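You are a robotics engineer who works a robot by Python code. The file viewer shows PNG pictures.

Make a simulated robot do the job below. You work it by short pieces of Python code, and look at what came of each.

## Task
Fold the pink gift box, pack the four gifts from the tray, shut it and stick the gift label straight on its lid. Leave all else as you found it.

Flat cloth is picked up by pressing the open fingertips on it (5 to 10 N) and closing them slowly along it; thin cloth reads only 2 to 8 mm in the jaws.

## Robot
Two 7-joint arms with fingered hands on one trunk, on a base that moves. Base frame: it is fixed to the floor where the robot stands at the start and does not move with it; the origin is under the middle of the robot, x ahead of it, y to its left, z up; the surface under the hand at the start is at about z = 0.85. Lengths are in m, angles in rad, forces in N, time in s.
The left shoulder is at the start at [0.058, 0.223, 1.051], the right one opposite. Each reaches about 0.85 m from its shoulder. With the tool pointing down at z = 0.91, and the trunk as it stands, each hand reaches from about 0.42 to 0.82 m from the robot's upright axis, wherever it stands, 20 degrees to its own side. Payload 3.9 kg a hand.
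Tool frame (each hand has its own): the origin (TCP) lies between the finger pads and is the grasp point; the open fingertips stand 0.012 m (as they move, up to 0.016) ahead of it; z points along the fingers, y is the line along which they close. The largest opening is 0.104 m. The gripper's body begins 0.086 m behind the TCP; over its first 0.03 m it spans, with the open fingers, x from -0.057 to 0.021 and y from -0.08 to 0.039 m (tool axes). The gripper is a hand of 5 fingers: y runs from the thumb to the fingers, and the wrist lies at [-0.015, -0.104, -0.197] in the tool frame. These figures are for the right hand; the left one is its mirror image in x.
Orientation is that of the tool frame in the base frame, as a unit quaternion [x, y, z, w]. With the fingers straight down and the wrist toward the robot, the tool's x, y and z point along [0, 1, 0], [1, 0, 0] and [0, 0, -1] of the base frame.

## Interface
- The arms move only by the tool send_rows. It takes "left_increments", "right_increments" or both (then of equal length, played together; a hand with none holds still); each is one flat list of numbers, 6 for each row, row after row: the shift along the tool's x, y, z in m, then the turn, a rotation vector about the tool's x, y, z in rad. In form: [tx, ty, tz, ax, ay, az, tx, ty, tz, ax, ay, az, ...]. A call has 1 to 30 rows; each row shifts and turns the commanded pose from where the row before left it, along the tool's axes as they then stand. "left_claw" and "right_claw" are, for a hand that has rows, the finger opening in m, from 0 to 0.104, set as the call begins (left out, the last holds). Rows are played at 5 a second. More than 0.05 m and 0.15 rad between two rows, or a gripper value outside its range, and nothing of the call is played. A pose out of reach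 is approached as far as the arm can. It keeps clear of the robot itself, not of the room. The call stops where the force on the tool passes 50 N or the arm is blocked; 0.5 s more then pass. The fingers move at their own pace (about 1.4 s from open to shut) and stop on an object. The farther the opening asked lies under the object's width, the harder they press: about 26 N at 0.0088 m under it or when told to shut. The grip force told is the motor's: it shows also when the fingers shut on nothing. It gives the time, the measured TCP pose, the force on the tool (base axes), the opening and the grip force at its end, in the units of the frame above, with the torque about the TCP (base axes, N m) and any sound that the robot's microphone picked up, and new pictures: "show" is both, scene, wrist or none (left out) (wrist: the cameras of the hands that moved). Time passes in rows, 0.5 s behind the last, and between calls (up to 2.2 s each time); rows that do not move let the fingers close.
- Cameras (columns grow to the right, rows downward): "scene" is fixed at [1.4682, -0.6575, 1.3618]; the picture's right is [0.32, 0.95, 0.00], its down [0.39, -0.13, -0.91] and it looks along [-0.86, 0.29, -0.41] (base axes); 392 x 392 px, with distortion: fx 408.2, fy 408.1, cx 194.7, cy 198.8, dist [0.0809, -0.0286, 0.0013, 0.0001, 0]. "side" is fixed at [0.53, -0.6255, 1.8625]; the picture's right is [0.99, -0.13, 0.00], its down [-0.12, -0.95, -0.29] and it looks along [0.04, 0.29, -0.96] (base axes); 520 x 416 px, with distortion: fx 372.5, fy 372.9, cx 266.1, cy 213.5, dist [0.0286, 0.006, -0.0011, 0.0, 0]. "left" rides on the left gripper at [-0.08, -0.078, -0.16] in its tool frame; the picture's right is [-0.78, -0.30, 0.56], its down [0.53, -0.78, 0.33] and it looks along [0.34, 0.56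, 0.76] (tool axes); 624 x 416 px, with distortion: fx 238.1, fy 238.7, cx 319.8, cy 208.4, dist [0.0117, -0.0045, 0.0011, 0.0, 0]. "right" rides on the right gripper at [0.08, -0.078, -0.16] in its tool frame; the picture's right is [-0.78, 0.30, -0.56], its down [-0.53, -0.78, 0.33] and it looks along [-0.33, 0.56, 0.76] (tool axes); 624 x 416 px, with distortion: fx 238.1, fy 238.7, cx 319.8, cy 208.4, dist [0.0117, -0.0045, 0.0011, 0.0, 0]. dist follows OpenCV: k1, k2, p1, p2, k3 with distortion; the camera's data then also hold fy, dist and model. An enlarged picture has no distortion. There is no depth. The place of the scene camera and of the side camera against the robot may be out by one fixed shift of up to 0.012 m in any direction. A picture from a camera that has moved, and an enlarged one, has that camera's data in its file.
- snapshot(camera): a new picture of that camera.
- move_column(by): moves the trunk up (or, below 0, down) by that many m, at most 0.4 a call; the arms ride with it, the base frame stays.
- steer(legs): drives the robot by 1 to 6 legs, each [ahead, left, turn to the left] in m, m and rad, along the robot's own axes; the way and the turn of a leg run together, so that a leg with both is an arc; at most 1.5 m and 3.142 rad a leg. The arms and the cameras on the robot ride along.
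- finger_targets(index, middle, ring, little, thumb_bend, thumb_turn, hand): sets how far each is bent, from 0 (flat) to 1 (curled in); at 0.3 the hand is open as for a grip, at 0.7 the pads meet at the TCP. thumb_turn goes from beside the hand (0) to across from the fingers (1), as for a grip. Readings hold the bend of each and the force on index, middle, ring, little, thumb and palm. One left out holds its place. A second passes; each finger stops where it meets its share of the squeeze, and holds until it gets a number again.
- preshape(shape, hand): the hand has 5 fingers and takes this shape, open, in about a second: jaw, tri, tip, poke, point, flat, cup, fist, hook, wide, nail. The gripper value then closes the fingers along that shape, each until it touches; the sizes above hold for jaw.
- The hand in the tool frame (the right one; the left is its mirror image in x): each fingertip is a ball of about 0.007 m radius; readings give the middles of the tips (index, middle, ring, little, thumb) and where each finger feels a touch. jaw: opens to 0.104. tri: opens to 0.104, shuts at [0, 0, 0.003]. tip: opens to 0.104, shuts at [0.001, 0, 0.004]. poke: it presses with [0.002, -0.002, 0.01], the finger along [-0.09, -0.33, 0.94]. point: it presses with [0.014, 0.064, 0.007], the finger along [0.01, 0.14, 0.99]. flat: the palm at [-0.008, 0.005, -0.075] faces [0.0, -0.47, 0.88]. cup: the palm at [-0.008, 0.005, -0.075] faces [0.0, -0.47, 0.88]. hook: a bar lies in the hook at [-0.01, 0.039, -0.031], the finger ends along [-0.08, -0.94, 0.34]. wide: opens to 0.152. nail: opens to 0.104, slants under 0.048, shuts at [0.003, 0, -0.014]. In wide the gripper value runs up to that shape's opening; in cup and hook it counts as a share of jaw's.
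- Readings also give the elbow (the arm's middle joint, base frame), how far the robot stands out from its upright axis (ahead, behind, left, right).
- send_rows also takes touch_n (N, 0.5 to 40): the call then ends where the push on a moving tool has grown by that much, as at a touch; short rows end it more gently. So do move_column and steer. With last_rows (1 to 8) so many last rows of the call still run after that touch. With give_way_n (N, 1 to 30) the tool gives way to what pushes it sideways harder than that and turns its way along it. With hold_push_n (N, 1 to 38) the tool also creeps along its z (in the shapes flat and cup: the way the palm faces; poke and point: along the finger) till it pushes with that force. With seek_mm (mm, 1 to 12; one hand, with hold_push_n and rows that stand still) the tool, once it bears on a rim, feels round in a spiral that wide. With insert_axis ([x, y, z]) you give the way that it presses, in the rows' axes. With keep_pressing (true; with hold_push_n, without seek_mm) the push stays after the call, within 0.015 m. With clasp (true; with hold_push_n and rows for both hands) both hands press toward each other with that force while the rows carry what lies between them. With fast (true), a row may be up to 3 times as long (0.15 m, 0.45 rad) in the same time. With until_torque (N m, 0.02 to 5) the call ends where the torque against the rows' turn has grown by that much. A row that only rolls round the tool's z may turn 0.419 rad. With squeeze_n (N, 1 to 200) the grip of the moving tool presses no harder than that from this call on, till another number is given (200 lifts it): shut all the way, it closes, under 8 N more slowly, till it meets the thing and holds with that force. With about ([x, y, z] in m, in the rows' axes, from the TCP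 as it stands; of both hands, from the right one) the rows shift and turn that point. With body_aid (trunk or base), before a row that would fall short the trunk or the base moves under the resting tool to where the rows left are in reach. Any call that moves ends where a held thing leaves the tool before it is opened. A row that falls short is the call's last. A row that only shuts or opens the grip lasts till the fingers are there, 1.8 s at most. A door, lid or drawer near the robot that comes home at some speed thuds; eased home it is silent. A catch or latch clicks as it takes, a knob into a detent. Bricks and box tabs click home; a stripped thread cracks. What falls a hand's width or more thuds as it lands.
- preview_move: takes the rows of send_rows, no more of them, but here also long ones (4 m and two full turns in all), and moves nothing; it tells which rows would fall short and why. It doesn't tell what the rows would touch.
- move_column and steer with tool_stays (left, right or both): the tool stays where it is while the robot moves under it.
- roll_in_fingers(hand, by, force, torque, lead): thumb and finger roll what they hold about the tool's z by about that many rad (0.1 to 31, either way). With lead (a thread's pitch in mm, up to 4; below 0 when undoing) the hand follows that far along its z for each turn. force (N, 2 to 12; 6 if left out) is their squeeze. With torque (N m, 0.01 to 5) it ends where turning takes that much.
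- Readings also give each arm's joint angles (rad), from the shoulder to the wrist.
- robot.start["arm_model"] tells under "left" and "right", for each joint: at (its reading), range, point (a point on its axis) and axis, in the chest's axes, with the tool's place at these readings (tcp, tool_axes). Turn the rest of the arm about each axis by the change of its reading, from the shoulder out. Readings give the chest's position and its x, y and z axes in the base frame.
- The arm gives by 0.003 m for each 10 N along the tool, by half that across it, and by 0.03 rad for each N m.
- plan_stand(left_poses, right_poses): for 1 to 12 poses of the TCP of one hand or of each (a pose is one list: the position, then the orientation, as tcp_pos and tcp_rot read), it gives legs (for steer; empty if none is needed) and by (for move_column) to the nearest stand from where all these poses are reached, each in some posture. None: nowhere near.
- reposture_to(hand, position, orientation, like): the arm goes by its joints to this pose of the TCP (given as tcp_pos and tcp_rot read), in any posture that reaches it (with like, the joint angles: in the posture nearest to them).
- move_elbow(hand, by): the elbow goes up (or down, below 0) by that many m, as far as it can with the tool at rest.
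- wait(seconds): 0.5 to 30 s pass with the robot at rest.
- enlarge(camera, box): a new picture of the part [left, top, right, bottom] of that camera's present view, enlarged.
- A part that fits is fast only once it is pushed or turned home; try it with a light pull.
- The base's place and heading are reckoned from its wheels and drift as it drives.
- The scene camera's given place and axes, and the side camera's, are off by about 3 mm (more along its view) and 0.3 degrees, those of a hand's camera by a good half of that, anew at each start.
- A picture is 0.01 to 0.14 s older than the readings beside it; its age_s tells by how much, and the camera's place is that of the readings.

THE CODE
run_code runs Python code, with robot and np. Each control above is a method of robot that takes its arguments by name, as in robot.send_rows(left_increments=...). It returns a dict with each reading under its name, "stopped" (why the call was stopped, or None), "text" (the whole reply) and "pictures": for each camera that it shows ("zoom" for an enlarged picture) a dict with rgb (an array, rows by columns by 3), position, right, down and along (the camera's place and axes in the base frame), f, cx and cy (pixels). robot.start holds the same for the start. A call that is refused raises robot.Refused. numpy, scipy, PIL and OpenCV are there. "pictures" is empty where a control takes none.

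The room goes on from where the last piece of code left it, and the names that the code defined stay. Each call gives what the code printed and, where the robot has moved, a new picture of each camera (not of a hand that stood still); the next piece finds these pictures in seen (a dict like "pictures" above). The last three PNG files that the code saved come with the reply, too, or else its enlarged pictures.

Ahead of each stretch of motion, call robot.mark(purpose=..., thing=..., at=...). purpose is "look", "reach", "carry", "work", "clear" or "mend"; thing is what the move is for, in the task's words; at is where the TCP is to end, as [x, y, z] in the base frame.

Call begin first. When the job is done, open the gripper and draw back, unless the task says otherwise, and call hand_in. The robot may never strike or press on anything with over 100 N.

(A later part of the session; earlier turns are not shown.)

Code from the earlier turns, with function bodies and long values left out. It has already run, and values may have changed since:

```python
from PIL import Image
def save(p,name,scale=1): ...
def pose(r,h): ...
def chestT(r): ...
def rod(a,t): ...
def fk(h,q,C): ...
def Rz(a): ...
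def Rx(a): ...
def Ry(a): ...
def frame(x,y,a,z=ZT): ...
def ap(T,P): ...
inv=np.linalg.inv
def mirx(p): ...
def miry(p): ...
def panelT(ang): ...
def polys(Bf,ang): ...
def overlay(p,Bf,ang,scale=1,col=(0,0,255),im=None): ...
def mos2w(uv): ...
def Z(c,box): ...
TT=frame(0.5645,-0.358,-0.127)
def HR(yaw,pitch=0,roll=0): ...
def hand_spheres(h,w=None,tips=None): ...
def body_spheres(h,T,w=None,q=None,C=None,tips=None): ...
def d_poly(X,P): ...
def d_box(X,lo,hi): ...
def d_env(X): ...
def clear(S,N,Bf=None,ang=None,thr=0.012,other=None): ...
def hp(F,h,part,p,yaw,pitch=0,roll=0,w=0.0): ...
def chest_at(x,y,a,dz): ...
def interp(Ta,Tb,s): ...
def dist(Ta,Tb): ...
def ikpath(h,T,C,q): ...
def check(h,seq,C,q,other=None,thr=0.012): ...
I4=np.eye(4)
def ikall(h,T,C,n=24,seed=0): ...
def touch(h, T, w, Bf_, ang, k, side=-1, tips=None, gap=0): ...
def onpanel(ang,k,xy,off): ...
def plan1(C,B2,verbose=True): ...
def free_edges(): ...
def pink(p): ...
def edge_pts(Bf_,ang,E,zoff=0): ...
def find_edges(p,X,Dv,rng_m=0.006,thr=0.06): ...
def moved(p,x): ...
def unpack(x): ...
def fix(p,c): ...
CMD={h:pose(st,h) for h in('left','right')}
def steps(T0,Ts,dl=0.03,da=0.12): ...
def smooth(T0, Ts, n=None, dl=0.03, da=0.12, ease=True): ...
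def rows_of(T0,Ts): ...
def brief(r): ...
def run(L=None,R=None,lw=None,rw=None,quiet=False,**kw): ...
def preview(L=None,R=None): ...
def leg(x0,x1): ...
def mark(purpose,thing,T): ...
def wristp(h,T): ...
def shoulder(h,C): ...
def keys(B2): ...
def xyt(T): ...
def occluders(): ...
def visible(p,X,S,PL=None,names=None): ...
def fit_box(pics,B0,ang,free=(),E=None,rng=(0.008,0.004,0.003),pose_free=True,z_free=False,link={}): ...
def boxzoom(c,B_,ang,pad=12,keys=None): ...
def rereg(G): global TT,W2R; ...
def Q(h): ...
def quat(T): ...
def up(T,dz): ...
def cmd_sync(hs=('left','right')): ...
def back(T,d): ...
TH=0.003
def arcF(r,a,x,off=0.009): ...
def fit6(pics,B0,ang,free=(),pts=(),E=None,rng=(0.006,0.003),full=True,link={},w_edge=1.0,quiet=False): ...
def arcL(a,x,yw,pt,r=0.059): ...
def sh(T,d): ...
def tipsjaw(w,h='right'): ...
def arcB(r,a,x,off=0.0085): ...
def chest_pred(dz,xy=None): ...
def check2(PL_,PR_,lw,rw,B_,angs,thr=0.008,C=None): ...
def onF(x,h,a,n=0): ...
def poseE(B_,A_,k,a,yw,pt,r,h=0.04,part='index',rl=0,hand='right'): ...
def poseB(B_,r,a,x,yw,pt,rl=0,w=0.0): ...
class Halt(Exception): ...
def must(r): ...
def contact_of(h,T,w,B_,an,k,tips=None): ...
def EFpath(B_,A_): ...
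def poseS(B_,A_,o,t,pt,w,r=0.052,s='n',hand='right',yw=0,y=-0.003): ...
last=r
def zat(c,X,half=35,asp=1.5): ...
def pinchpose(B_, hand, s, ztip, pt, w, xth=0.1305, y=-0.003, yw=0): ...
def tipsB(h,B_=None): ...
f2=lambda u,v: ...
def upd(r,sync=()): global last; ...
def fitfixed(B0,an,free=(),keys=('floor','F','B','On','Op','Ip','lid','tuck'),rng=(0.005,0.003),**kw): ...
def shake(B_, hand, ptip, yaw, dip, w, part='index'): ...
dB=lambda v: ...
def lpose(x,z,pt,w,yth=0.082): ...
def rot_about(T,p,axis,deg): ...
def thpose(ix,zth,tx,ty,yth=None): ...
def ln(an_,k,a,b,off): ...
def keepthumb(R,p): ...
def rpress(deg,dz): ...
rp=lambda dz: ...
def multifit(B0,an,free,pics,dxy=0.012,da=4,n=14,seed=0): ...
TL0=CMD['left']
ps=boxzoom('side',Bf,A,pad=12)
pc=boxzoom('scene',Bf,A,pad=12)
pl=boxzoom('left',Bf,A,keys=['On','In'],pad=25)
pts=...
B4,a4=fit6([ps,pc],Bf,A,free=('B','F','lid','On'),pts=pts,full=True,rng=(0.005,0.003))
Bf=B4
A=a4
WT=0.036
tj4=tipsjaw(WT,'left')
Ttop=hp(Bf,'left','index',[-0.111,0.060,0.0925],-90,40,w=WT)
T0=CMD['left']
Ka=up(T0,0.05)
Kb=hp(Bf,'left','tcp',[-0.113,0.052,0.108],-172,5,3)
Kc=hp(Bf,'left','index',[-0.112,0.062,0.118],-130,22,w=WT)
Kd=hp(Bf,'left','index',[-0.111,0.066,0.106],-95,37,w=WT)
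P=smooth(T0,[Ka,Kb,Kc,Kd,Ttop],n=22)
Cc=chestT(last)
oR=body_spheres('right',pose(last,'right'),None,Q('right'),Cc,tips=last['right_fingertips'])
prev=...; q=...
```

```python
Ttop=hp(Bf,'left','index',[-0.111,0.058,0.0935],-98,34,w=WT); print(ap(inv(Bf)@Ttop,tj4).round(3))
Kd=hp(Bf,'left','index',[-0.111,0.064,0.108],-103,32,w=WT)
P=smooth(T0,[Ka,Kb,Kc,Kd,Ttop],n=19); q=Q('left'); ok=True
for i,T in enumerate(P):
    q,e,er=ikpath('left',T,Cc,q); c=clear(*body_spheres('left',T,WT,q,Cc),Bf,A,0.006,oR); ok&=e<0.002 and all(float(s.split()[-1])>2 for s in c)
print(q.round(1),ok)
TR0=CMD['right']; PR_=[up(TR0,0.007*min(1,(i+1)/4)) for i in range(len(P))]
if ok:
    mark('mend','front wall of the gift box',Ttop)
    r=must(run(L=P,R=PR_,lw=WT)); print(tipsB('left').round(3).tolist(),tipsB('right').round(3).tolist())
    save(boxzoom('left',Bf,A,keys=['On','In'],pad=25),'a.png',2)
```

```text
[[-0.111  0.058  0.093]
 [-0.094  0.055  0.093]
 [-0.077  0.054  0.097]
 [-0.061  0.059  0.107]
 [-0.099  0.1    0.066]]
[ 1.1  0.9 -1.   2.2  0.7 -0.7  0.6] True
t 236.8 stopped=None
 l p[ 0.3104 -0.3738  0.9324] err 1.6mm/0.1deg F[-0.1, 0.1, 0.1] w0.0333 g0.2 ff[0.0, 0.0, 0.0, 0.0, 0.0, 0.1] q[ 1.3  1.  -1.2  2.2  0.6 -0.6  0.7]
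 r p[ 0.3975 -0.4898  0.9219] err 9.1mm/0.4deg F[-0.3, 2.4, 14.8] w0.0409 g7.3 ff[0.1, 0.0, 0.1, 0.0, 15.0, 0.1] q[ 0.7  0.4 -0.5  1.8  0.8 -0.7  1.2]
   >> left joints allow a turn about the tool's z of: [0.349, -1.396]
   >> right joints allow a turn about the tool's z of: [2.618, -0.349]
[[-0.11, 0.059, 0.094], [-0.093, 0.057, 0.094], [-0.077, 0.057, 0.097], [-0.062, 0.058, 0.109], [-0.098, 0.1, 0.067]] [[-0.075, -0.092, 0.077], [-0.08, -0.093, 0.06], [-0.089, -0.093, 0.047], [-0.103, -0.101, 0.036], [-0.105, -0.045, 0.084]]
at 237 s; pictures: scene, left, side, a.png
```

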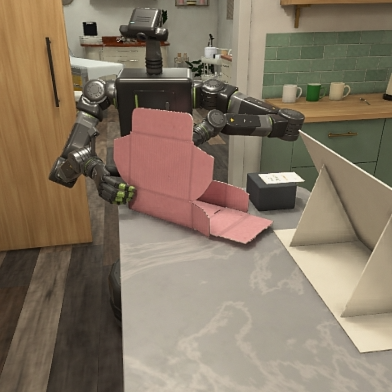

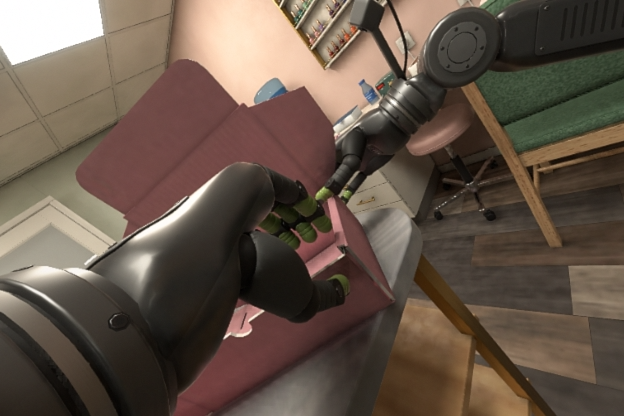

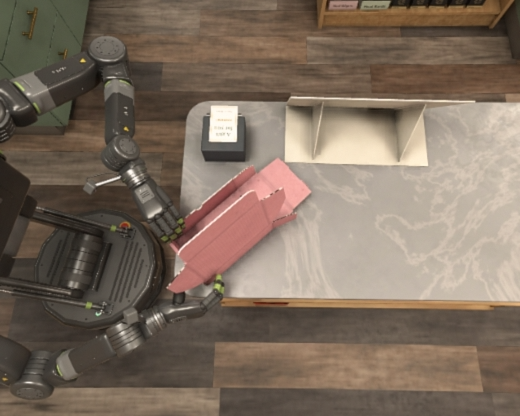

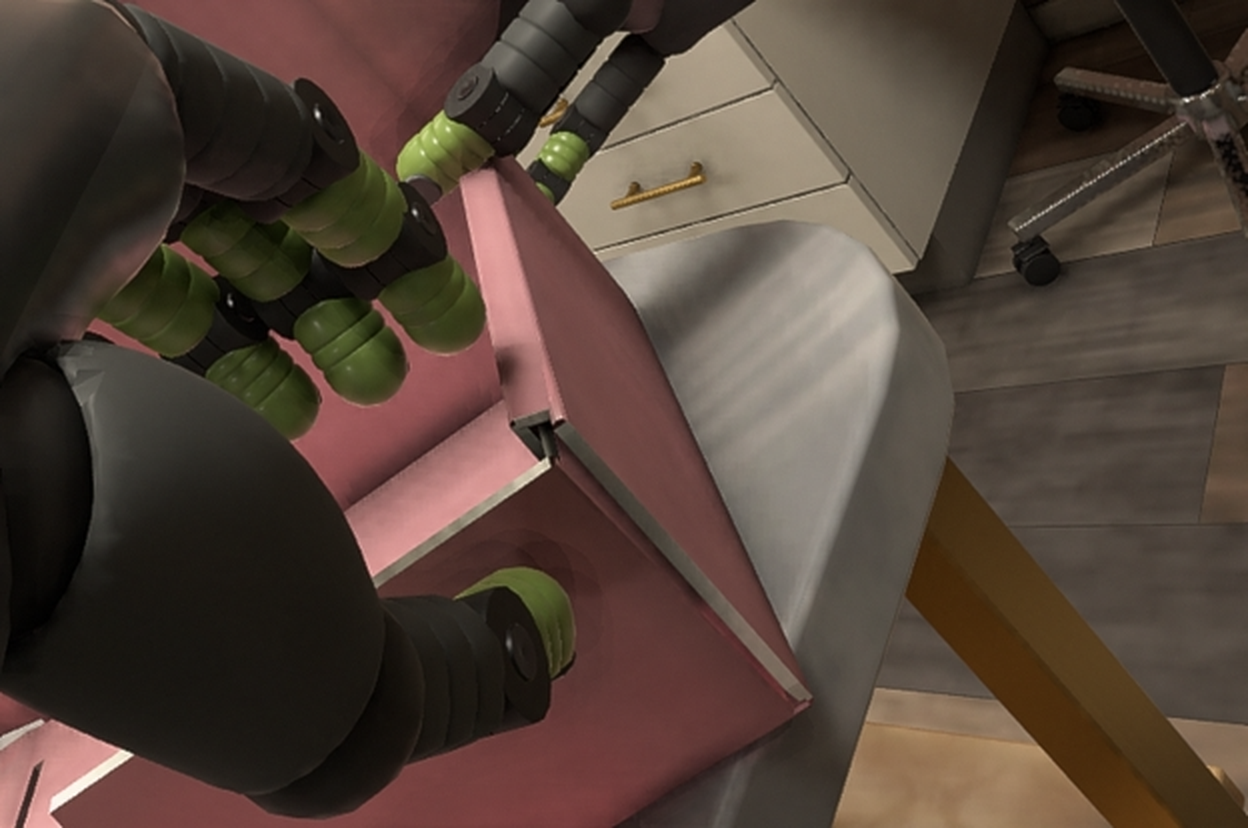

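```python
TL0=CMD['left']; L1=sh(TL0,dB([-0.001,-0.023,-0.003]))
mark('work','front wall of the gift box',L1)
r=run(L=[interp(TL0,L1,s) for s in (0.3,0.55,0.78,1)],touch_n=12); print(tipsB('left').round(3).tolist(),tipsB('right').round(3).tolist())
save(boxzoom('left',Bf,A,keys=['On','In'],pad=25),'a.png',2); save(zat('left',ap(Bf,[-0.113,0.075,0.07]),16),'c.png',1)
```

```text
t 238.1 stopped=None
 l p[ 0.3224 -0.3924  0.93  ] err 2.7mm/0.2deg F[-1.5, 3.8, 2.7] w0.0378 g0.1 ff[0.1, 0.0, 0.1, 0.0, 4.7, 0.0] q[ 1.3  0.9 -1.2  2.2  0.7 -0.6  0.7]
 r p[ 0.3976 -0.49    0.9218] err 9.0mm/0.4deg F[1.5, 2.0, 15.6] w0.0393 g7.1 ff[0.1, 0.1, 0.0, 0.0, 15.1, 0.1] q[ 0.7  0.4 -0.5  1.8  0.8 -0.7  1.2]
   >> left joints allow a turn about the tool's z of: [0.349, -2.269]
[[-0.111, 0.037, 0.091], [-0.093, 0.035, 0.092], [-0.078, 0.035, 0.094], [-0.062, 0.036, 0.107], [-0.099, 0.082, 0.062]] [[-0.075, -0.092, 0.077], [-0.08, -0.093, 0.06], [-0.089, -0.093, 0.046], [-0.103, -0.101, 0.036], [-0.103, -0.047, 0.084]]
at 238 s; pictures: scene, left, side, a.png, c.png
```

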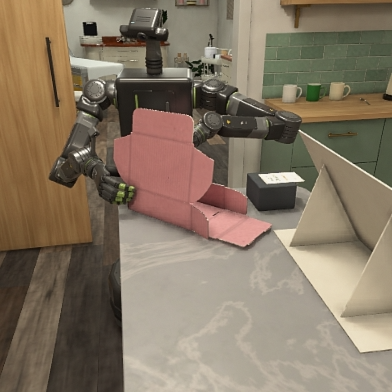

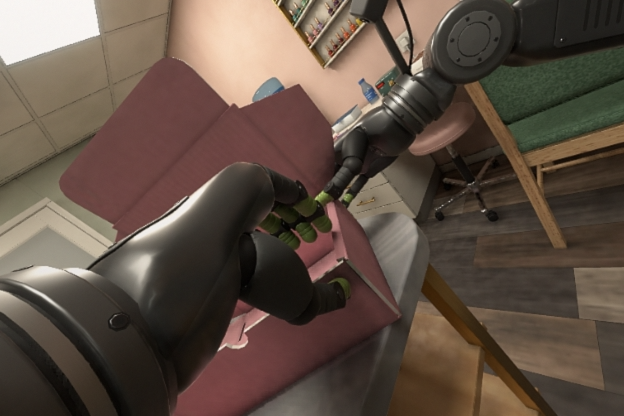

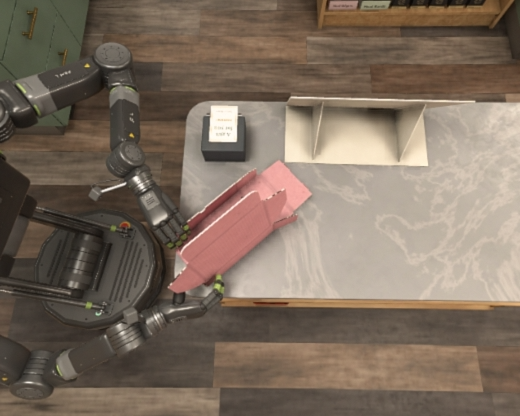

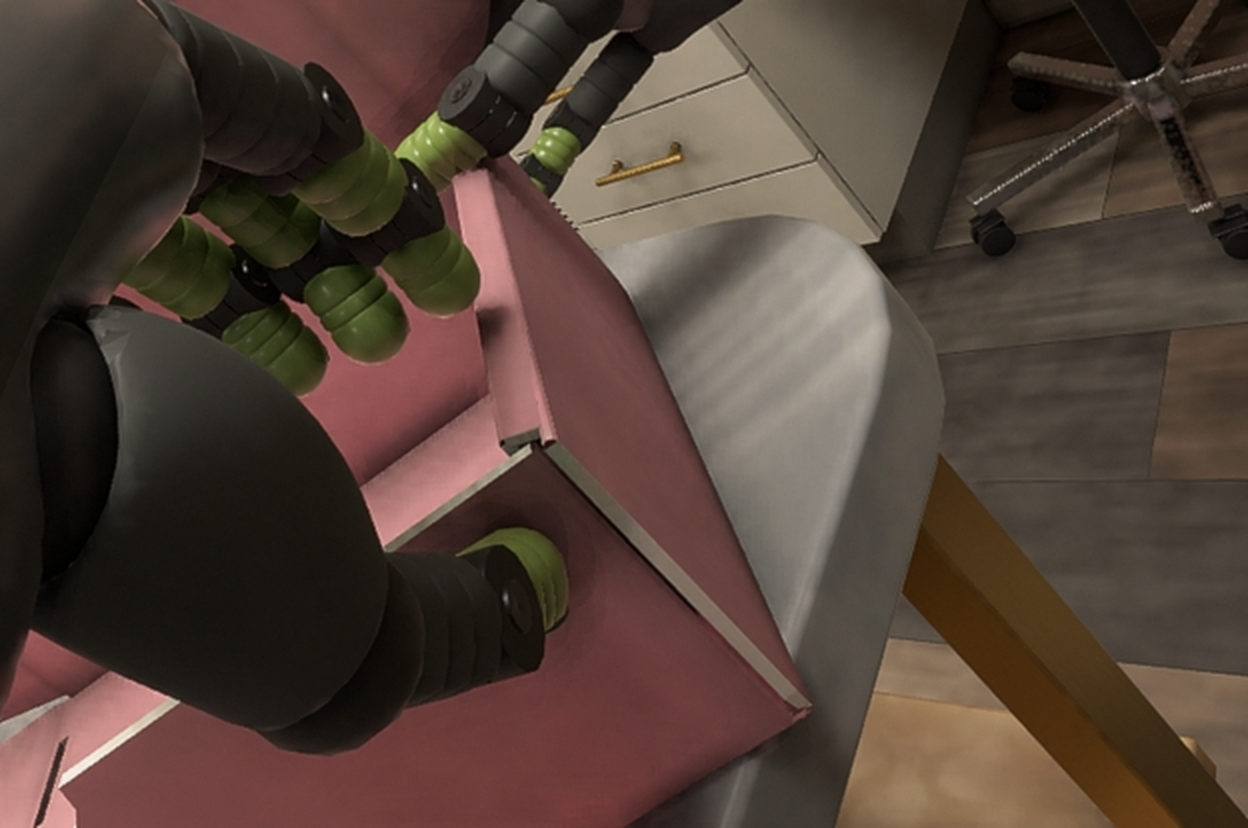

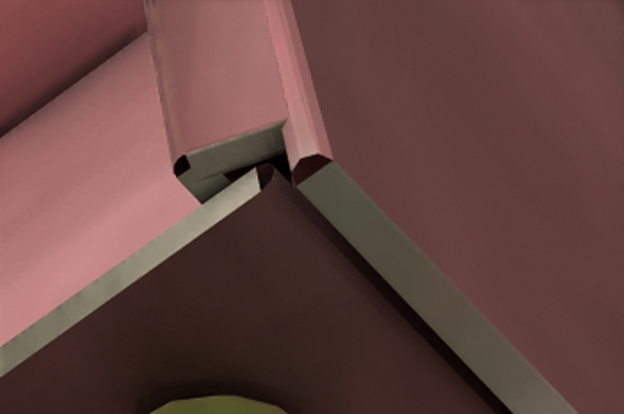

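```python
TL0=CMD['left']; L1=sh(TL0,dB([-0.002,0,0])+[0,0,-0.003]); L2=up(L1,-0.024)
TR0=CMD['right']
mark('work','top of the near side wall of the gift box',L2)
r=run(L=[L1]+[interp(L1,L2,s) for s in (0.25,0.5,0.75,1)],R=[TR0]+[up(TR0,-0.009*s) for s in (0.25,0.5,0.75,1)]); print(tipsB('left').round(3).tolist(),tipsB('right').round(3).tolist())
print([ap(inv(Bf)@pose(last,h),t).round(4) for h in('left','right') for t in last[h+'_touch'] if t is not None])
save(boxzoom('left',Bf,A,keys=['On','In'],pad=25),'a.png',2); save(zat('left',ap(Bf,[-0.113,0.075,0.07]),16),'c.png',1)
```

```text
t 239.6 stopped=None
 l p[ 0.3173 -0.3923  0.9155] err 15.2mm/1.6deg F[-6.0, 10.1, 20.0] w0.0384 g5.1 ff[14.4, 0.1, 0.0, 0.0, 5.8, 0.0] q[ 1.2  0.9 -1.2  2.2  0.6 -0.6  0.7]
 r p[ 0.3949 -0.4896  0.9183] err 14.6mm/0.4deg F[2.0, 0.9, 22.0] w0.0364 g11.5 ff[0.0, 0.0, 0.0, 0.0, 22.3, 0.1] q[ 0.7  0.4 -0.5  1.8  0.9 -0.7  1.2]
   >> left joints allow a turn about the tool's z of: [0.349, -1.571]
   >> right joints allow a turn about the tool's z of: [2.793, -0.349]
[[-0.117, 0.033, 0.082], [-0.098, 0.038, 0.078], [-0.083, 0.038, 0.081], [-0.068, 0.041, 0.092], [-0.104, 0.079, 0.051]] [[-0.077, -0.09, 0.074], [-0.082, -0.092, 0.057], [-0.091, -0.092, 0.043], [-0.105, -0.099, 0.032], [-0.105, -0.047, 0.083]]
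[array([-0.1148,  0.0274,  0.0774]), array([-0.1038,  0.0733,  0.0502]), array([-0.1099, -0.0453,  0.0784])]
at 240 s; pictures: scene, right, left, side, a.png, c.png
```

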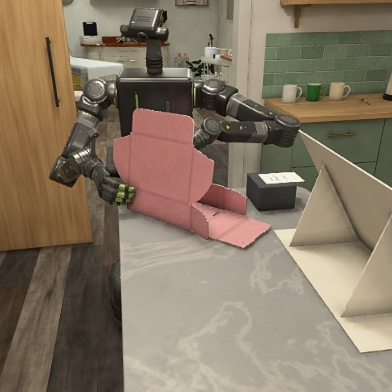

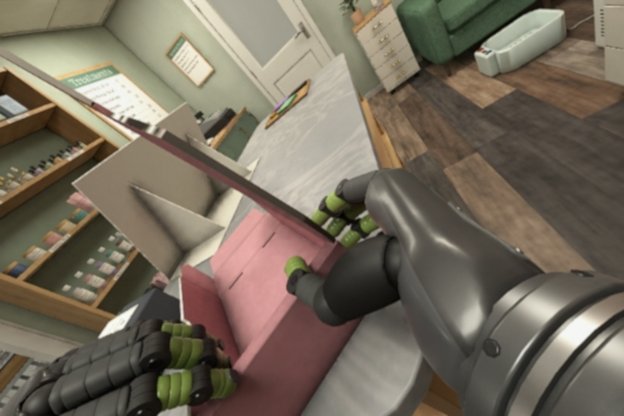

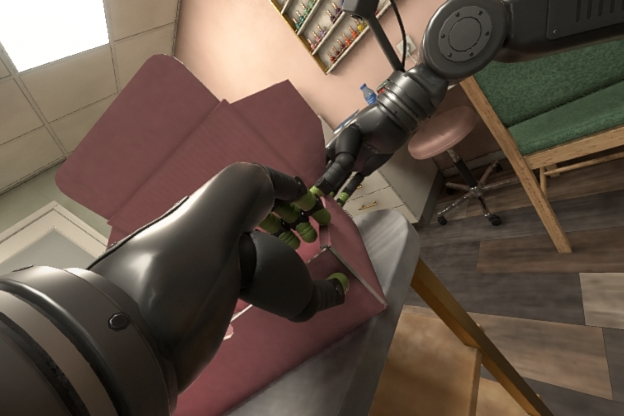

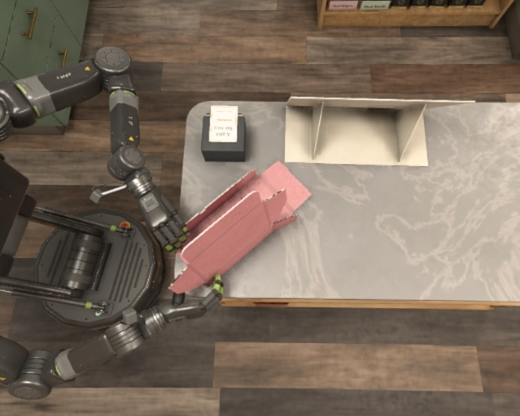

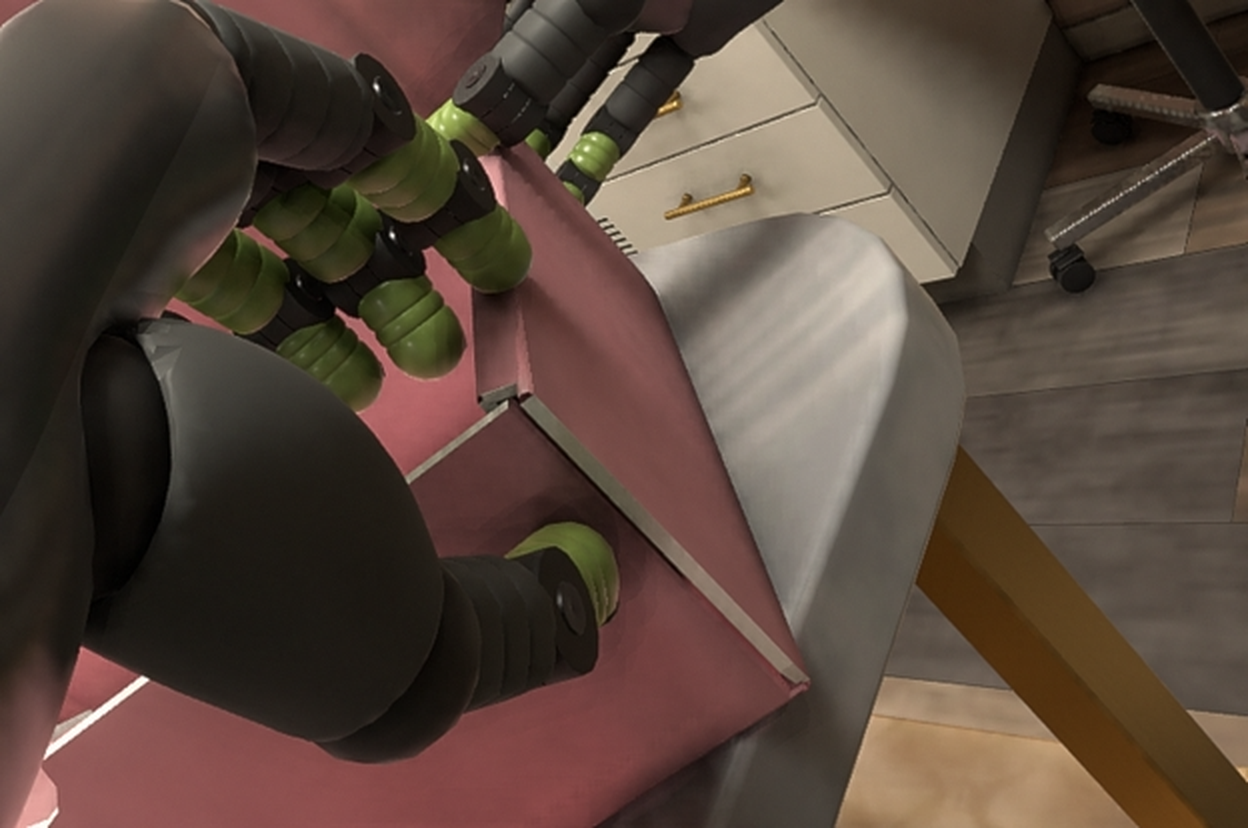

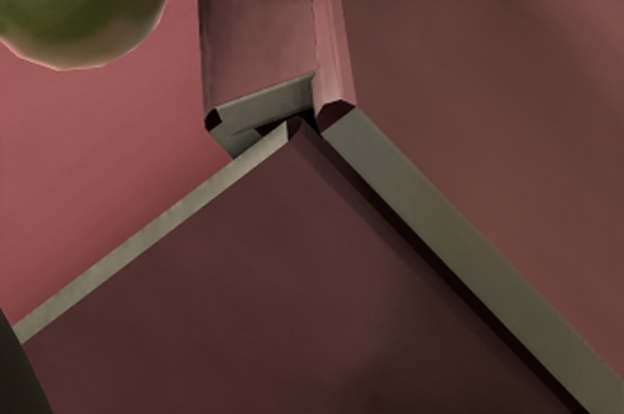

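```python
TL0=CMD['left']; TR0=CMD['right']
Lh=sh(TL0,dB([0.002,0.007,0])+[0,0,0.008])
B4,a4=fit6([boxzoom('side',Bf,A,pad=12),boxzoom('scene',Bf,A,pad=12)],Bf,dict(A,F=90,On=90),free=('B','F','lid'),full=True,rng=(0.005,0.003)); Bf=B4; A=a4
WP=0.045
Rpin=hp(Bf,'right','tcp',[-0.1115,-0.002,0.022],0,7,0)
Ra=sh(up(TR0,0.024),dB([-0.004,-0.002,0])); Rb_=sh(up(TR0,0.024),dB([-0.05,0.0,0])); Rc=shake(Bf,'right',[-0.185,-0.095,0.075],22,24,WP)
Re=hp(Bf,'right','middle',[-0.105,-0.012,0.125],0,28,w=WP); Rd=interp(Rc,Re,0.55); Rd[:3,3]=ap(Bf,[-0.20,-0.012,0.095]); Rf=hp(Bf,'right','tcp',[-0.112,-0.002,0.098],0,12,0)
PR1=[up(TR0,0.008),up(TR0,0.016)]+smooth(up(TR0,0.016),[Ra,Rb_,Rc,Rd,Re,Rf,Rpin],n=34)
Cc=chestT(last); oL=body_spheres('left',sh(pose(last,'left'),dB([0,0.004,0])),None,Q('left'),Cc,tips=last['left_fingertips']); q=Q('right'); prev=TR0
for i,T in enumerate(PR1):
    q,e,er=ikpath('right',T,Cc,q); c=clear(*body_spheres('right',T,WP,q,Cc),Bf,A,0.010,oL); print(i,'d %.3f %.2f'%dist(prev,T),'ik %.0f'%(e*1000),c); prev=T
print(q.round(1))
```

```text
fit [ 0.4432 -0.3859  0.8507] zyx [34.5 -0.9  0.1] {'B': 89.6, 'F': 90.7, 'lid': 10.5} n [83, 89] med 0.41 pts 
0 d 0.008 0.00 ik 0 ['indexTip-B 0', 'thumb-eBn -8', 'indexTip-lid 3', 'thumb-On -9', 'thumb-Sn -1', 'thumbTip-In -8']
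1 d 0.008 0.00 ik 0 ['indexTip-B 0', 'thumb-eBn -5', 'indexTip-lid 0', 'thumb-fn 7', 'thumb-On -9', 'thumb-Sn -9', 'thumbTip-In -6']
2 d 0.011 0.00 ik 0 ['middleTip-B 5', 'thumbTip-eBn -0', 'indexTip-lid 4', 'thumb-fn 4', 'thumbTip-On -5', 'thumbTip-Sn -8', 'thumbTip-In -6']
3 d 0.014 0.00 ik 0 ['middleTip-B 4', 'thumbTip-eBn 6', 'indexTip-lid 4', 'indexTip-fn 6', 'thumbTip-On 2', 'thumbTip-Sn 2', 'thumbTip-In 8']
4 d 0.018 0.00 ik 0 ['middleTip-B 3', 'middleTip-eBn 3', 'indexTip-lid 5', 'indexTip-fn 2', 'middleTip-On 2', 'indexTip-Sn 6', 'indexTip-In 6']
5 d 0.017 0.02 ik 0 ['indexTip-fn 4']
6 d 0.020 0.05 ik 0 []
7 d 0.020 0.06 ik 0 []
8 d 0.010 0.05 ik 0 []
9 d 0.005 0.07 ik 0 []
10 d 0.006 0.08 ik 0 []
11 d 0.006 0.08 ik 0 []
12 d 0.007 0.08 ik 0 []
13 d 0.007 0.08 ik 0 []
14 d 0.007 0.08 ik 0 []
15 d 0.008 0.08 ik 0 []
16 d 0.007 0.08 ik 0 []
17 d 0.007 0.08 ik 0 []
18 d 0.006 0.08 ik 0 []
19 d 0.006 0.08 ik 0 ['ring-fn 9']
20 d 0.008 0.08 ik 0 ['ring-fn 1']
21 d 0.009 0.08 ik 0 ['little-fn 2']
22 d 0.010 0.08 ik 0 ['little-fn -7']
23 d 0.010 0.08 ik 0 ['little-fn -7']
24 d 0.010 0.08 ik 0 ['little-fn -9', 'indexTip-other:index 40']
25 d 0.009 0.08 ik 0 ['palm-fn -9', 'indexTip-other:middle 37']
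26 d 0.008 0.08 ik 0 ['palm-fn -6', 'indexTip-other:middle 33']
27 d 0.007 0.06 ik 0 ['little-lid 6', 'palm-fn -5', 'indexTip-other:middle 32']
28 d 0.008 0.07 ik 0 ['little-lid 3', 'palm-fn -6', 'index-other:ring 31']
29 d 0.008 0.07 ik 0 ['little-lid -1', 'palm-fn -6', 'index-other:ring 30']
30 d 0.007 0.07 ik 0 ['palm-lid -3', 'palm-fn -6', 'index-other:ring 29']
31 d 0.009 0.02 ik 0 ['palm-lid -2', 'palm-fn -6', 'index-other:ring 28']
32 d 0.013 0.02 ik 0 ['palm-lid -0', 'palm-fn -4', 'index-other:ring 27']
33 d 0.017 0.02 ik 0 ['palm-lid 3', 'palm-fn -1', 'index-other:ring 25']
34 d 0.018 0.02 ik 0 ['palm-lid 6', 'palm-fn 2', 'index-other:ring 23']
35 d 0.019 0.02 ik 0 ['thumbTip-table 7', 'palm-lid 9', 'palm-fn 5', 'palm-Sn 9', 'palm-In 9', 'palm-other:index 21']
[ 1.3  0.5 -1.1  1.7  1.1 -1.1  0.2]
at 240 s; pictures: 693_zoom.png, 695_zoom.png
```

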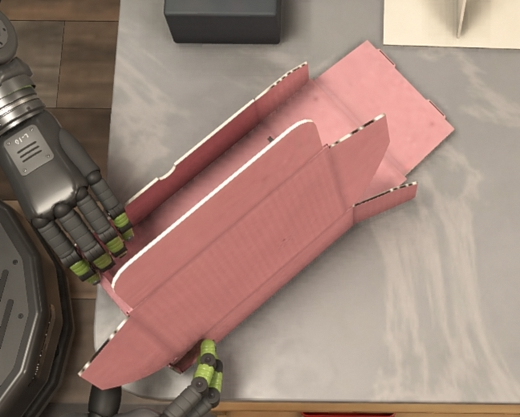

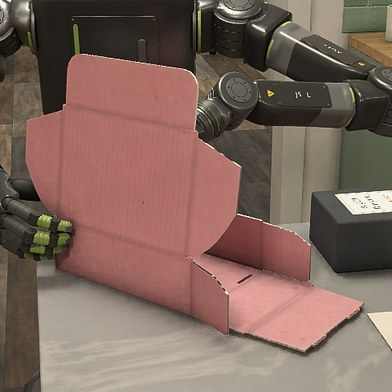

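```python
Rpin=hp(Bf,'right','tcp',[-0.1115,0.004,0.023],0,7,0)
Ra=sh(up(TR0,0.025),dB([-0.006,-0.005,0])); Rb_=sh(up(TR0,0.022),dB([-0.055,-0.006,0]))
Re=hp(Bf,'right','middle',[-0.105,0.006,0.122],0,28,w=WP); Rd=interp(Rc,Re,0.55); Rd[:3,3]=ap(Bf,[-0.215,0.0,0.088]); Rd2=hp(Bf,'right','middle',[-0.165,0.008,0.122],0,38,w=WP); Rf=hp(Bf,'right','tcp',[-0.112,0.014,0.098],0,12,0); Rg=hp(Bf,'right','tcp',[-0.1115,0.008,0.05],0,8,0)
PRa=[up(TR0,0.008),up(TR0,0.016),Ra,interp(Ra,Rb_,0.45),Rb_]; PRb=smooth(Rb_,[Rc,Rd,Rd2,Re,Rf,Rg,Rpin],n=30)
q=Q('right'); prev=TR0; ok=True
for i,T in enumerate(PRa+PRb):
    q,e,er=ikpath('right',T,Cc,q); c=clear(*body_spheres('right',T,WP,q,Cc),Bf,A,0.008,oL); d=dist(prev,T); prev=T
    if i>4:
        if c: print(i,c)
        ok&=e<0.002 and all(float(s.split()[-1])>3 for s in c) and d[1]<0.15
print(ok)
if ok:
    mark('reach','near side wall of the gift box',Rpin)
    r=must(run(L=[interp(TL0,Lh,s) for s in (0.5,1,1,1,1)],R=PRa)); upd(r,('right',))
    print(tipsB('left').round(3).tolist(),tipsB('right').round(3).tolist())
    B4,a4=fit6([boxzoom('side',Bf,A,pad=12),boxzoom('scene',Bf,A,pad=12)],Bf,A,free=('B','F','lid'),full=True,rng=(0.008,0.003))
    save(boxzoom('left',Bf,A,keys=['On','In'],pad=25),'a.png',2)
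```

```text
24 ['indexTip-other:index 35']
25 ['indexTip-other:index 19']
26 ['indexTip-other:middle 15']
27 ['indexTip-other:middle 15']
28 ['index-other:ring 14']
29 ['index-other:ring 13']
30 ['index-other:ring 14']
31 ['index-other:ring 14']
32 ['index-other:ring 14']
33 ['palm-other:middle 14']
34 ['thumbTip-table 8', 'index-other:ring 15']
True
t 241.2 stopped=None
 l p[ 0.318  -0.3901  0.9147] err 5.8mm/0.6deg F[-1.9, 1.3, 6.0] w0.0382 g5.3 ff[7.8, 2.0, 0.1, 0.1, 1.2, 0.0] q[ 1.2  0.9 -1.2  2.2  0.6 -0.6  0.7]
 r p[ 0.3544 -0.5279  0.9266] err 1.9mm/0.9deg F[0.5, 0.2, 0.0] w0.0375 g0.0 ff[0.0, 0.0, 0.0, 0.0, 0.0, 0.1] q[ 0.6  0.5 -0.4  1.9  0.9 -0.7  1.2]
   >> left joints allow a turn about the tool's z of: [0.349, -2.269]
   >> right joints allow a turn about the tool's z of: [2.443, -0.349]
[[-0.116, 0.038, 0.082], [-0.096, 0.045, 0.077], [-0.081, 0.044, 0.08], [-0.066, 0.047, 0.091], [-0.103, 0.082, 0.054]] [[-0.131, -0.094, 0.084], [-0.136, -0.096, 0.067], [-0.145, -0.096, 0.053], [-0.159, -0.104, 0.042], [-0.165, -0.053, 0.077]]
fit [ 0.4359 -0.3865  0.834 ] zyx [ 34.9  -0.1 -14.5] {'B': 66.3, 'F': 90.7, 'lid': 20.5} n [14, 9] med 0.20 pts
at 241 s; pictures: scene, right, side, a.png
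```

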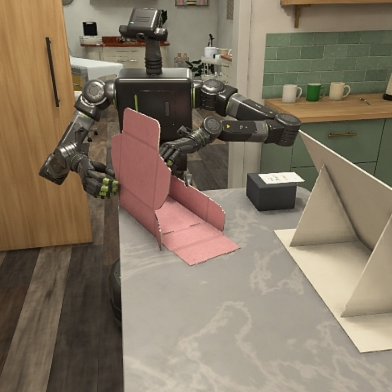

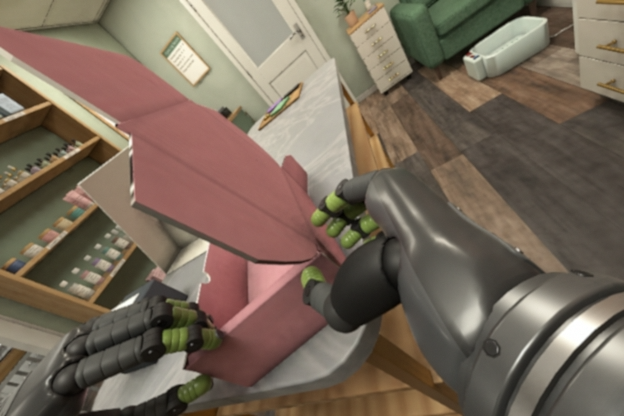

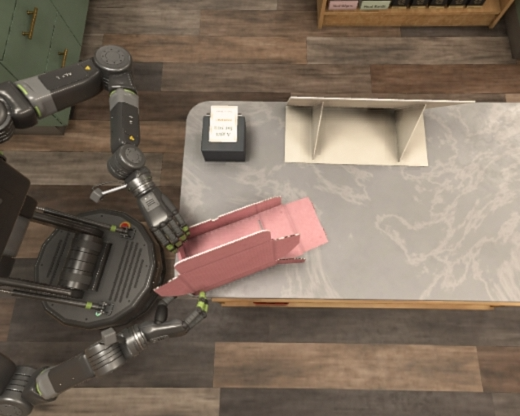

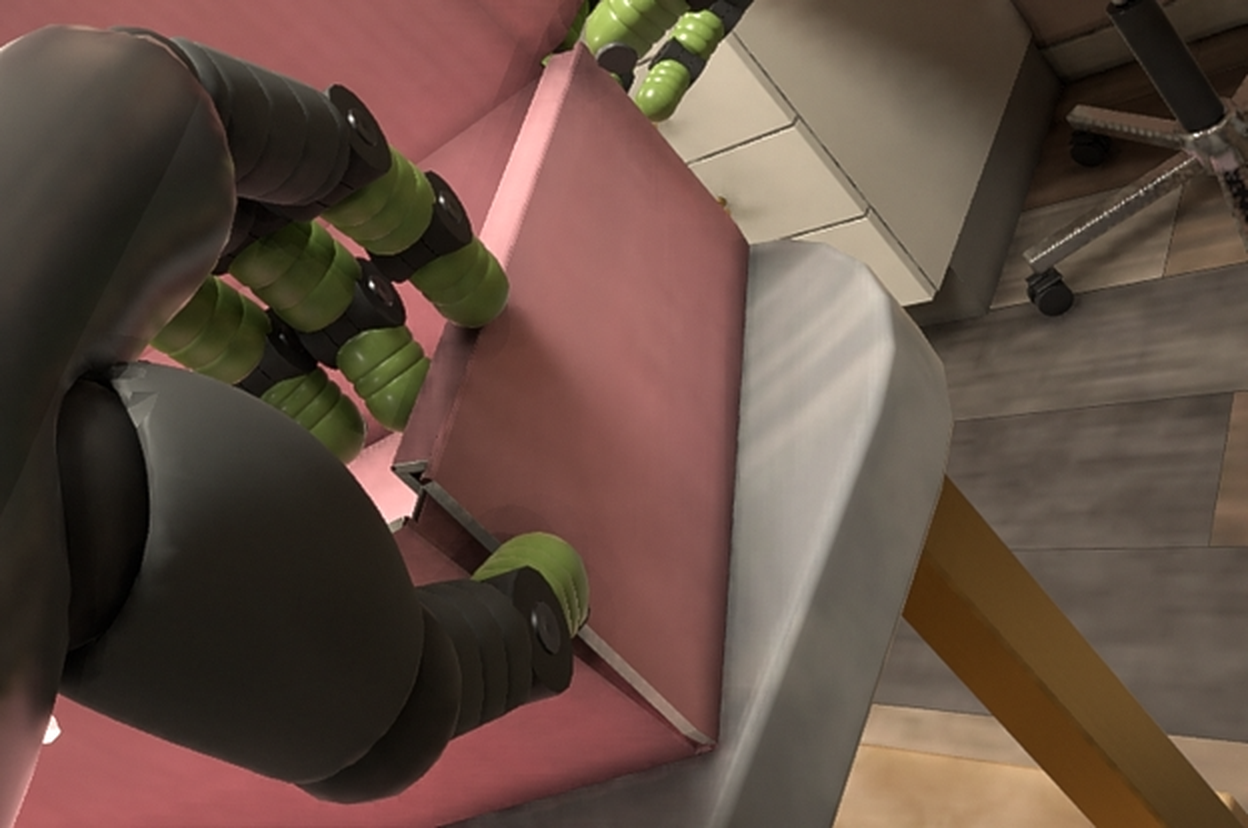

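```python
piv=ap(Bf,[-0.115,0.038,0]); G=rot_about(I4,piv,[0,0,1],-22); B0=G@frame(*xyt(Bf))
ps=boxzoom('side',B0,A,pad=20); pc=boxzoom('scene',B0,A,pad=20)
B4,a4=multifit(B0,dict(A,F=84,B=88),('B','F','lid'),[ps,pc],dxy=0.008,da=4)
B4,a4=fit6([ps,pc],B4,a4,free=('B','F','lid'),full=True,rng=(0.005,0.003))
Image.fromarray(overlay(ps,B4,a4,2)).save('a.png'); pl=boxzoom('left',B4,a4,keys=['On','In'],pad=25); Image.fromarray(overlay(pl,B4,a4,2)).save('b.png'); save(boxzoom('right',B4,a4,keys=['On','In'],pad=25),'c.png',2)
print(tipsB('left',B4).round(3).tolist(),tipsB('right',B4).round(3).tolist(),xyt(inv(TT)@B4))
print([ap(inv(B4)@pose(last,h),t).round(4) for h in('left','right') for t in last[h+'_touch'] if t is not None])
```

```text
fit [ 0.4505 -0.4305  0.85  ] zyx [14. -0.  0.] {'B': 87.6, 'F': 84.1, 'lid': 11.0} n [86, 98] med 0.34 pts 
fit [ 0.4506 -0.4307  0.8492] zyx [14.  -0.2  0.3] {'B': 88.2, 'F': 83.6, 'lid': 10.7} n [85, 99] med 0.31 pts 
[[-0.119, 0.04, 0.082], [-0.102, 0.053, 0.077], [-0.088, 0.058, 0.08], [-0.076, 0.065, 0.092], [-0.123, 0.085, 0.054]] [[-0.087, -0.09, 0.083], [-0.091, -0.093, 0.066], [-0.1, -0.096, 0.053], [-0.109, -0.108, 0.041], [-0.133, -0.062, 0.076]] [-0.10376709 -0.08634537  0.37283516]
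Traceback (most recent call last):
  File "code132", line 7, in <module>
    print([ap(inv(B4)@pose(last,h),t).round(4) for h in('left','right') for t in last[h+'_touch'] if t is not None])
                                                                                 ~~~~^^^^^^^^^^^^
KeyError: 'right_touch'
at 241 s; pictures: a.png, b.png, c.png
```

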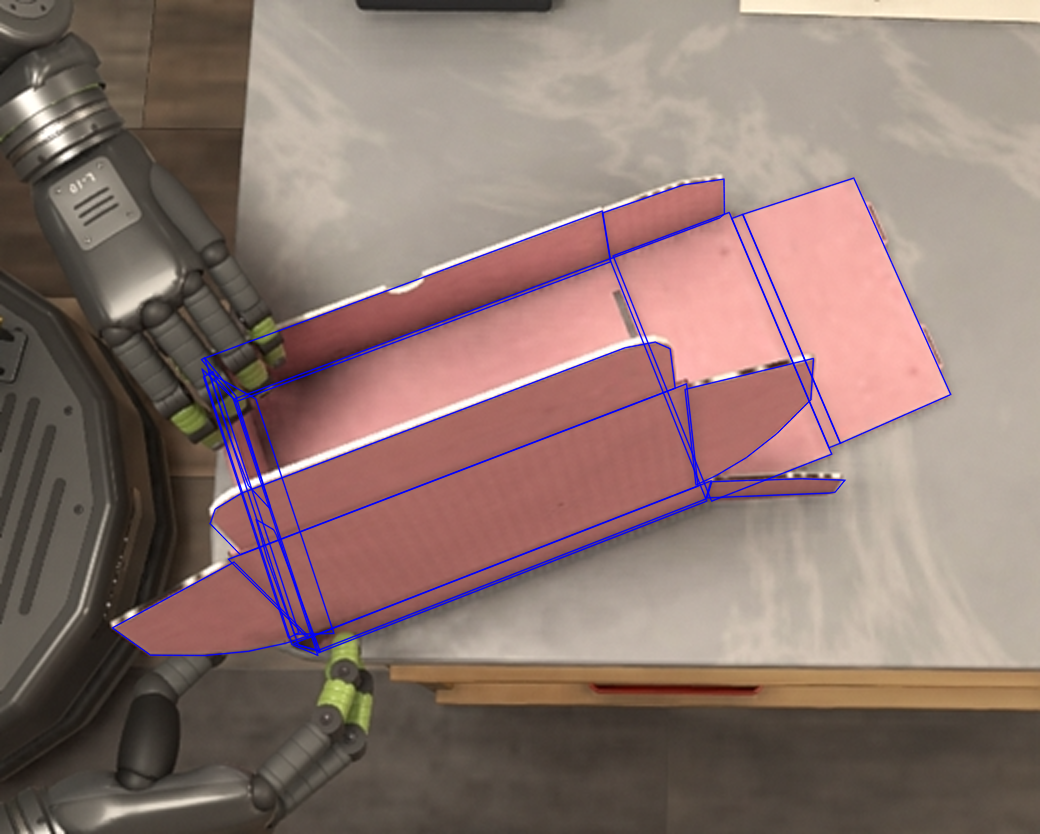

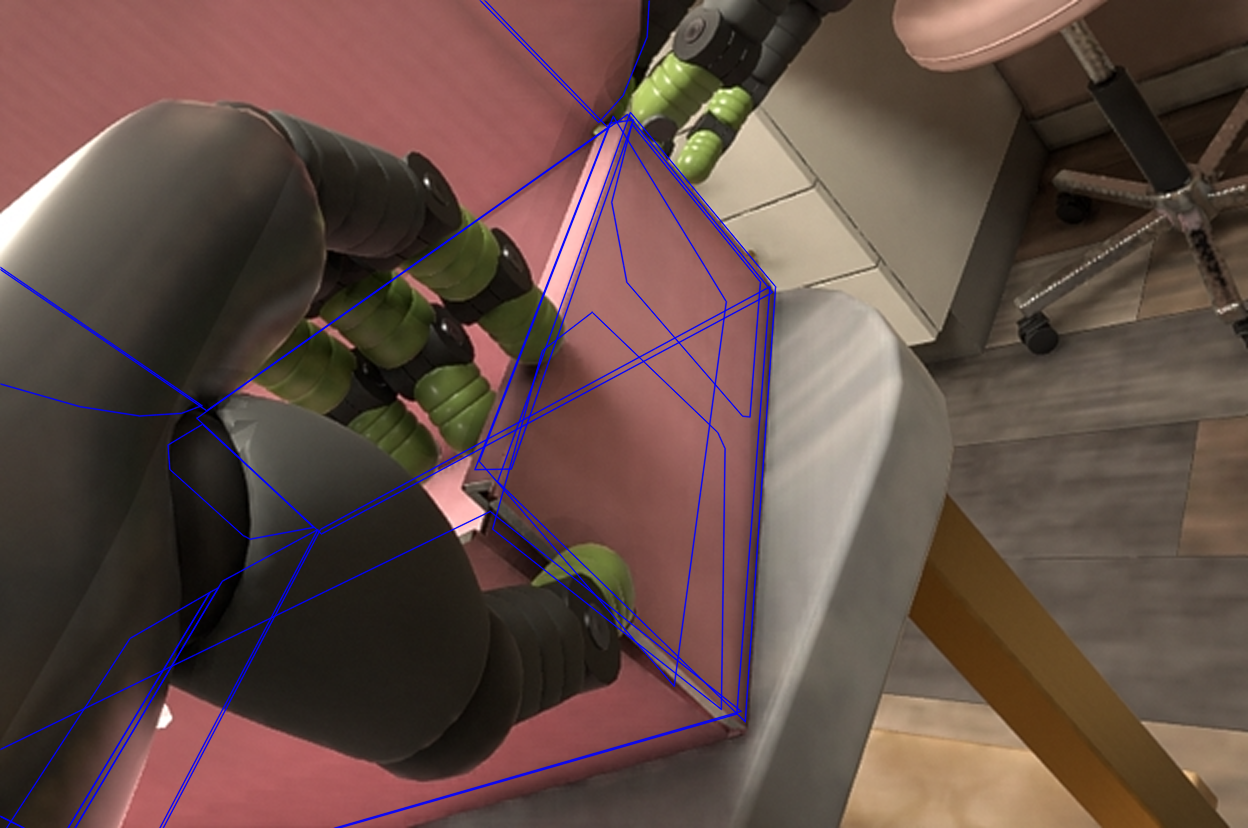

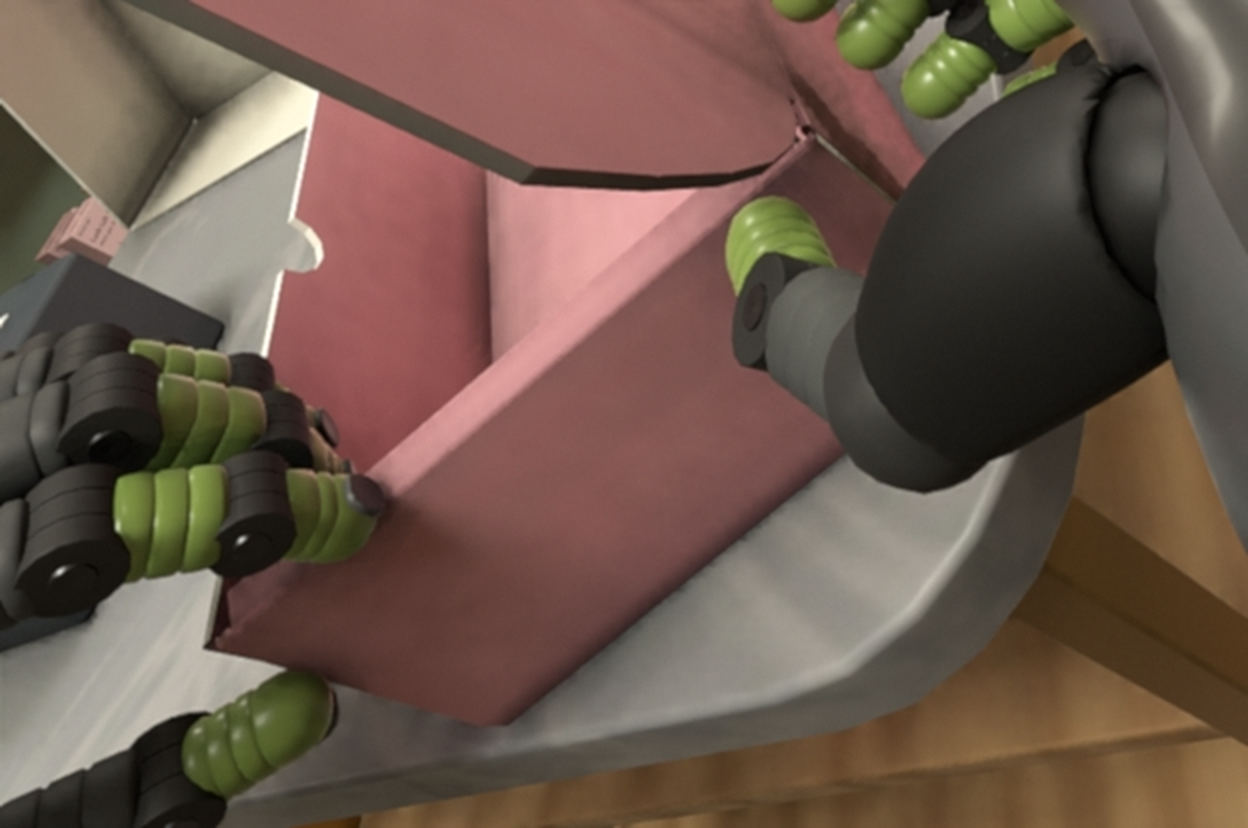

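```python
Bf=frame(*xyt(B4)); A=a4; TR0=CMD['right']
Rpin=hp(Bf,'right','tcp',[-0.1115,0.002,0.023],0,7,0)
Rb_=sh(TR0,dB([-0.05,-0.006,-0.012])); Rc=shake(Bf,'right',[-0.19,-0.098,0.072],35,24,WP)
Re=hp(Bf,'right','middle',[-0.105,0.002,0.122],0,28,w=WP); Rd=interp(Rc,Re,0.55); Rd[:3,3]=ap(Bf,[-0.22,-0.005,0.085]); Rd2=hp(Bf,'right','middle',[-0.165,0.003,0.122],0,38,w=WP); Rf=hp(Bf,'right','tcp',[-0.112,0.011,0.098],0,12,0); Rg=hp(Bf,'right','tcp',[-0.1115,0.006,0.05],0,8,0)
PRb=smooth(TR0,[Rb_,Rc,Rd,Rd2,Re,Rf,Rg,Rpin],n=30)
Cc=chestT(last); oL=body_spheres('left',pose(last,'left'),None,Q('left'),Cc,tips=last['left_fingertips']); q=Q('right'); prev=TR0; ok=True
for i,T in enumerate(PRb):
    q,e,er=ikpath('right',T,Cc,q); c=clear(*body_spheres('right',T,WP,q,Cc),Bf,A,0.008,oL); d=dist(prev,T); prev=T
    if c or d[1]>0.14: print(i,'%.3f %.2f'%d,c)
    ok&=e<0.002 and (i<2 or all(float(s.split()[-1])>3 for s in c)) and d[1]<0.15
print(ok,q.round(1))
```

```text
0 0.019 0.00 ['indexTip-B 2', 'indexTip-eBn 5', 'indexTip-lid 2', 'indexTip-fn 3', 'indexTip-On 7']
19 0.008 0.10 ['indexTip-other:index 36']
20 0.017 0.06 ['indexTip-other:index 23']
21 0.029 0.07 ['indexTip-other:index 17']
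22 0.017 0.08 ['indexTip-other:middle 22']
23 0.009 0.09 ['index-other:middle 25']
24 0.008 0.09 ['thumbTip-other:index 23']
25 0.007 0.08 ['thumbTip-other:indexTip 22']
26 0.016 0.03 ['thumb-other:indexTip 22']
27 0.023 0.03 ['thumb-other:index 23']
28 0.019 0.02 ['palm-other:index 19']
29 0.017 0.01 ['palm-other:index 16']
True [ 1.3  0.5 -1.1  1.9  0.8 -1.3  0.7]
at 241 s; pictures: none, as the robot has not moved
```

```python
mark('reach','near side wall of the gift box',Rpin)
r=must(run(R=PRb[:26],rw=WP)); upd(r,('right',))
ps=boxzoom('side',Bf,A,pad=12); pc=boxzoom('scene',Bf,A,pad=12); pr=boxzoom('right',Bf,A,keys=['On','In','F'],pad=15)
B4,a4=fit6([ps,pc],Bf,A,free=('B','F','lid'),full=False,rng=(0.006,0.003))
print(tipsB('left',B4).round(3).tolist(),tipsB('right',B4).round(3).tolist())
if dist(B4,Bf)[0]<0.004 and dist(B4,Bf)[1]<0.04:
    r=must(run(R=smooth(CMD['right'],[Rg,Rpin],n=5))); print(tipsB('left',B4).round(3).tolist(),tipsB('right',B4).round(3).tolist())
save(boxzoom('left',Bf,A,keys=['On','In'],pad=25),'a.png',2); save(boxzoom('right',Bf,A,keys=['On','In'],pad=25),'b.png',2); save(boxzoom('scene',Bf,A,keys=['On','F'],pad=8),'c.png',2)
```

```text
t 246.9 stopped=None
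 l p[ 0.3182 -0.3897  0.9147] err 5.7mm/0.7deg F[-0.3, -0.4, 6.8] w0.0379 g4.8 ff[7.6, 2.9, 0.1, 0.0, 1.1, 0.1] q[ 1.2  0.9 -1.2  2.2  0.6 -0.6  0.7]
 r p[ 0.3402 -0.4476  0.9464] err 1.4mm/0.6deg F[-0.2, 0.6, 0.4] w0.0445 g0.1 ff[0.0, 0.0, 0.0, 0.1, 0.1, 0.0] q[ 1.2  0.4 -0.9  1.9  0.7 -1.5  0.6]
   >> right joints allow a turn about the tool's z of: [2.443, -3.316]
fit [ 0.4506 -0.4303  0.85  ] zyx [14. -0.  0.] {'B': 87.6, 'F': 84.1, 'lid': 11.0} n [86, 99] med 0.30 pts 
[[-0.119, 0.04, 0.081], [-0.103, 0.052, 0.075], [-0.089, 0.059, 0.079], [-0.076, 0.068, 0.089], [-0.123, 0.085, 0.054]] [[-0.082, 0.017, 0.098], [-0.081, -0.001, 0.099], [-0.081, -0.017, 0.103], [-0.082, -0.031, 0.115], [-0.14, 0.009, 0.087]]
t 248.3 stopped=None
 l p[ 0.3182 -0.3897  0.9147] err 5.7mm/0.7deg F[0.3, 0.5, 6.7] w0.0379 g5.3 ff[7.6, 2.9, 0.0, 0.0, 1.1, 0.0] q[ 1.2  0.9 -1.2  2.2  0.6 -0.6  0.7]
 r p[ 0.3415 -0.4544  0.872 ] err 1.7mm/0.6deg F[-0.1, 0.0, 0.2] w0.0445 g0.0 ff[0.1, 0.0, 0.0, 0.0, 0.1, 0.0] q[ 1.1  0.4 -0.9  1.9  0.7 -1.4  0.6]
   >> right joints allow a turn about the tool's z of: [2.443, -3.316]
[[-0.119, 0.04, 0.081], [-0.103, 0.052, 0.075], [-0.089, 0.059, 0.079], [-0.076, 0.068, 0.089], [-0.123, 0.085, 0.054]] [[-0.082, 0.009, 0.022], [-0.082, -0.008, 0.022], [-0.082, -0.024, 0.026], [-0.082, -0.039, 0.038], [-0.141, 0.003, 0.015]]
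at 248 s; pictures: scene, right, side, a.png, b.png, c.png
```

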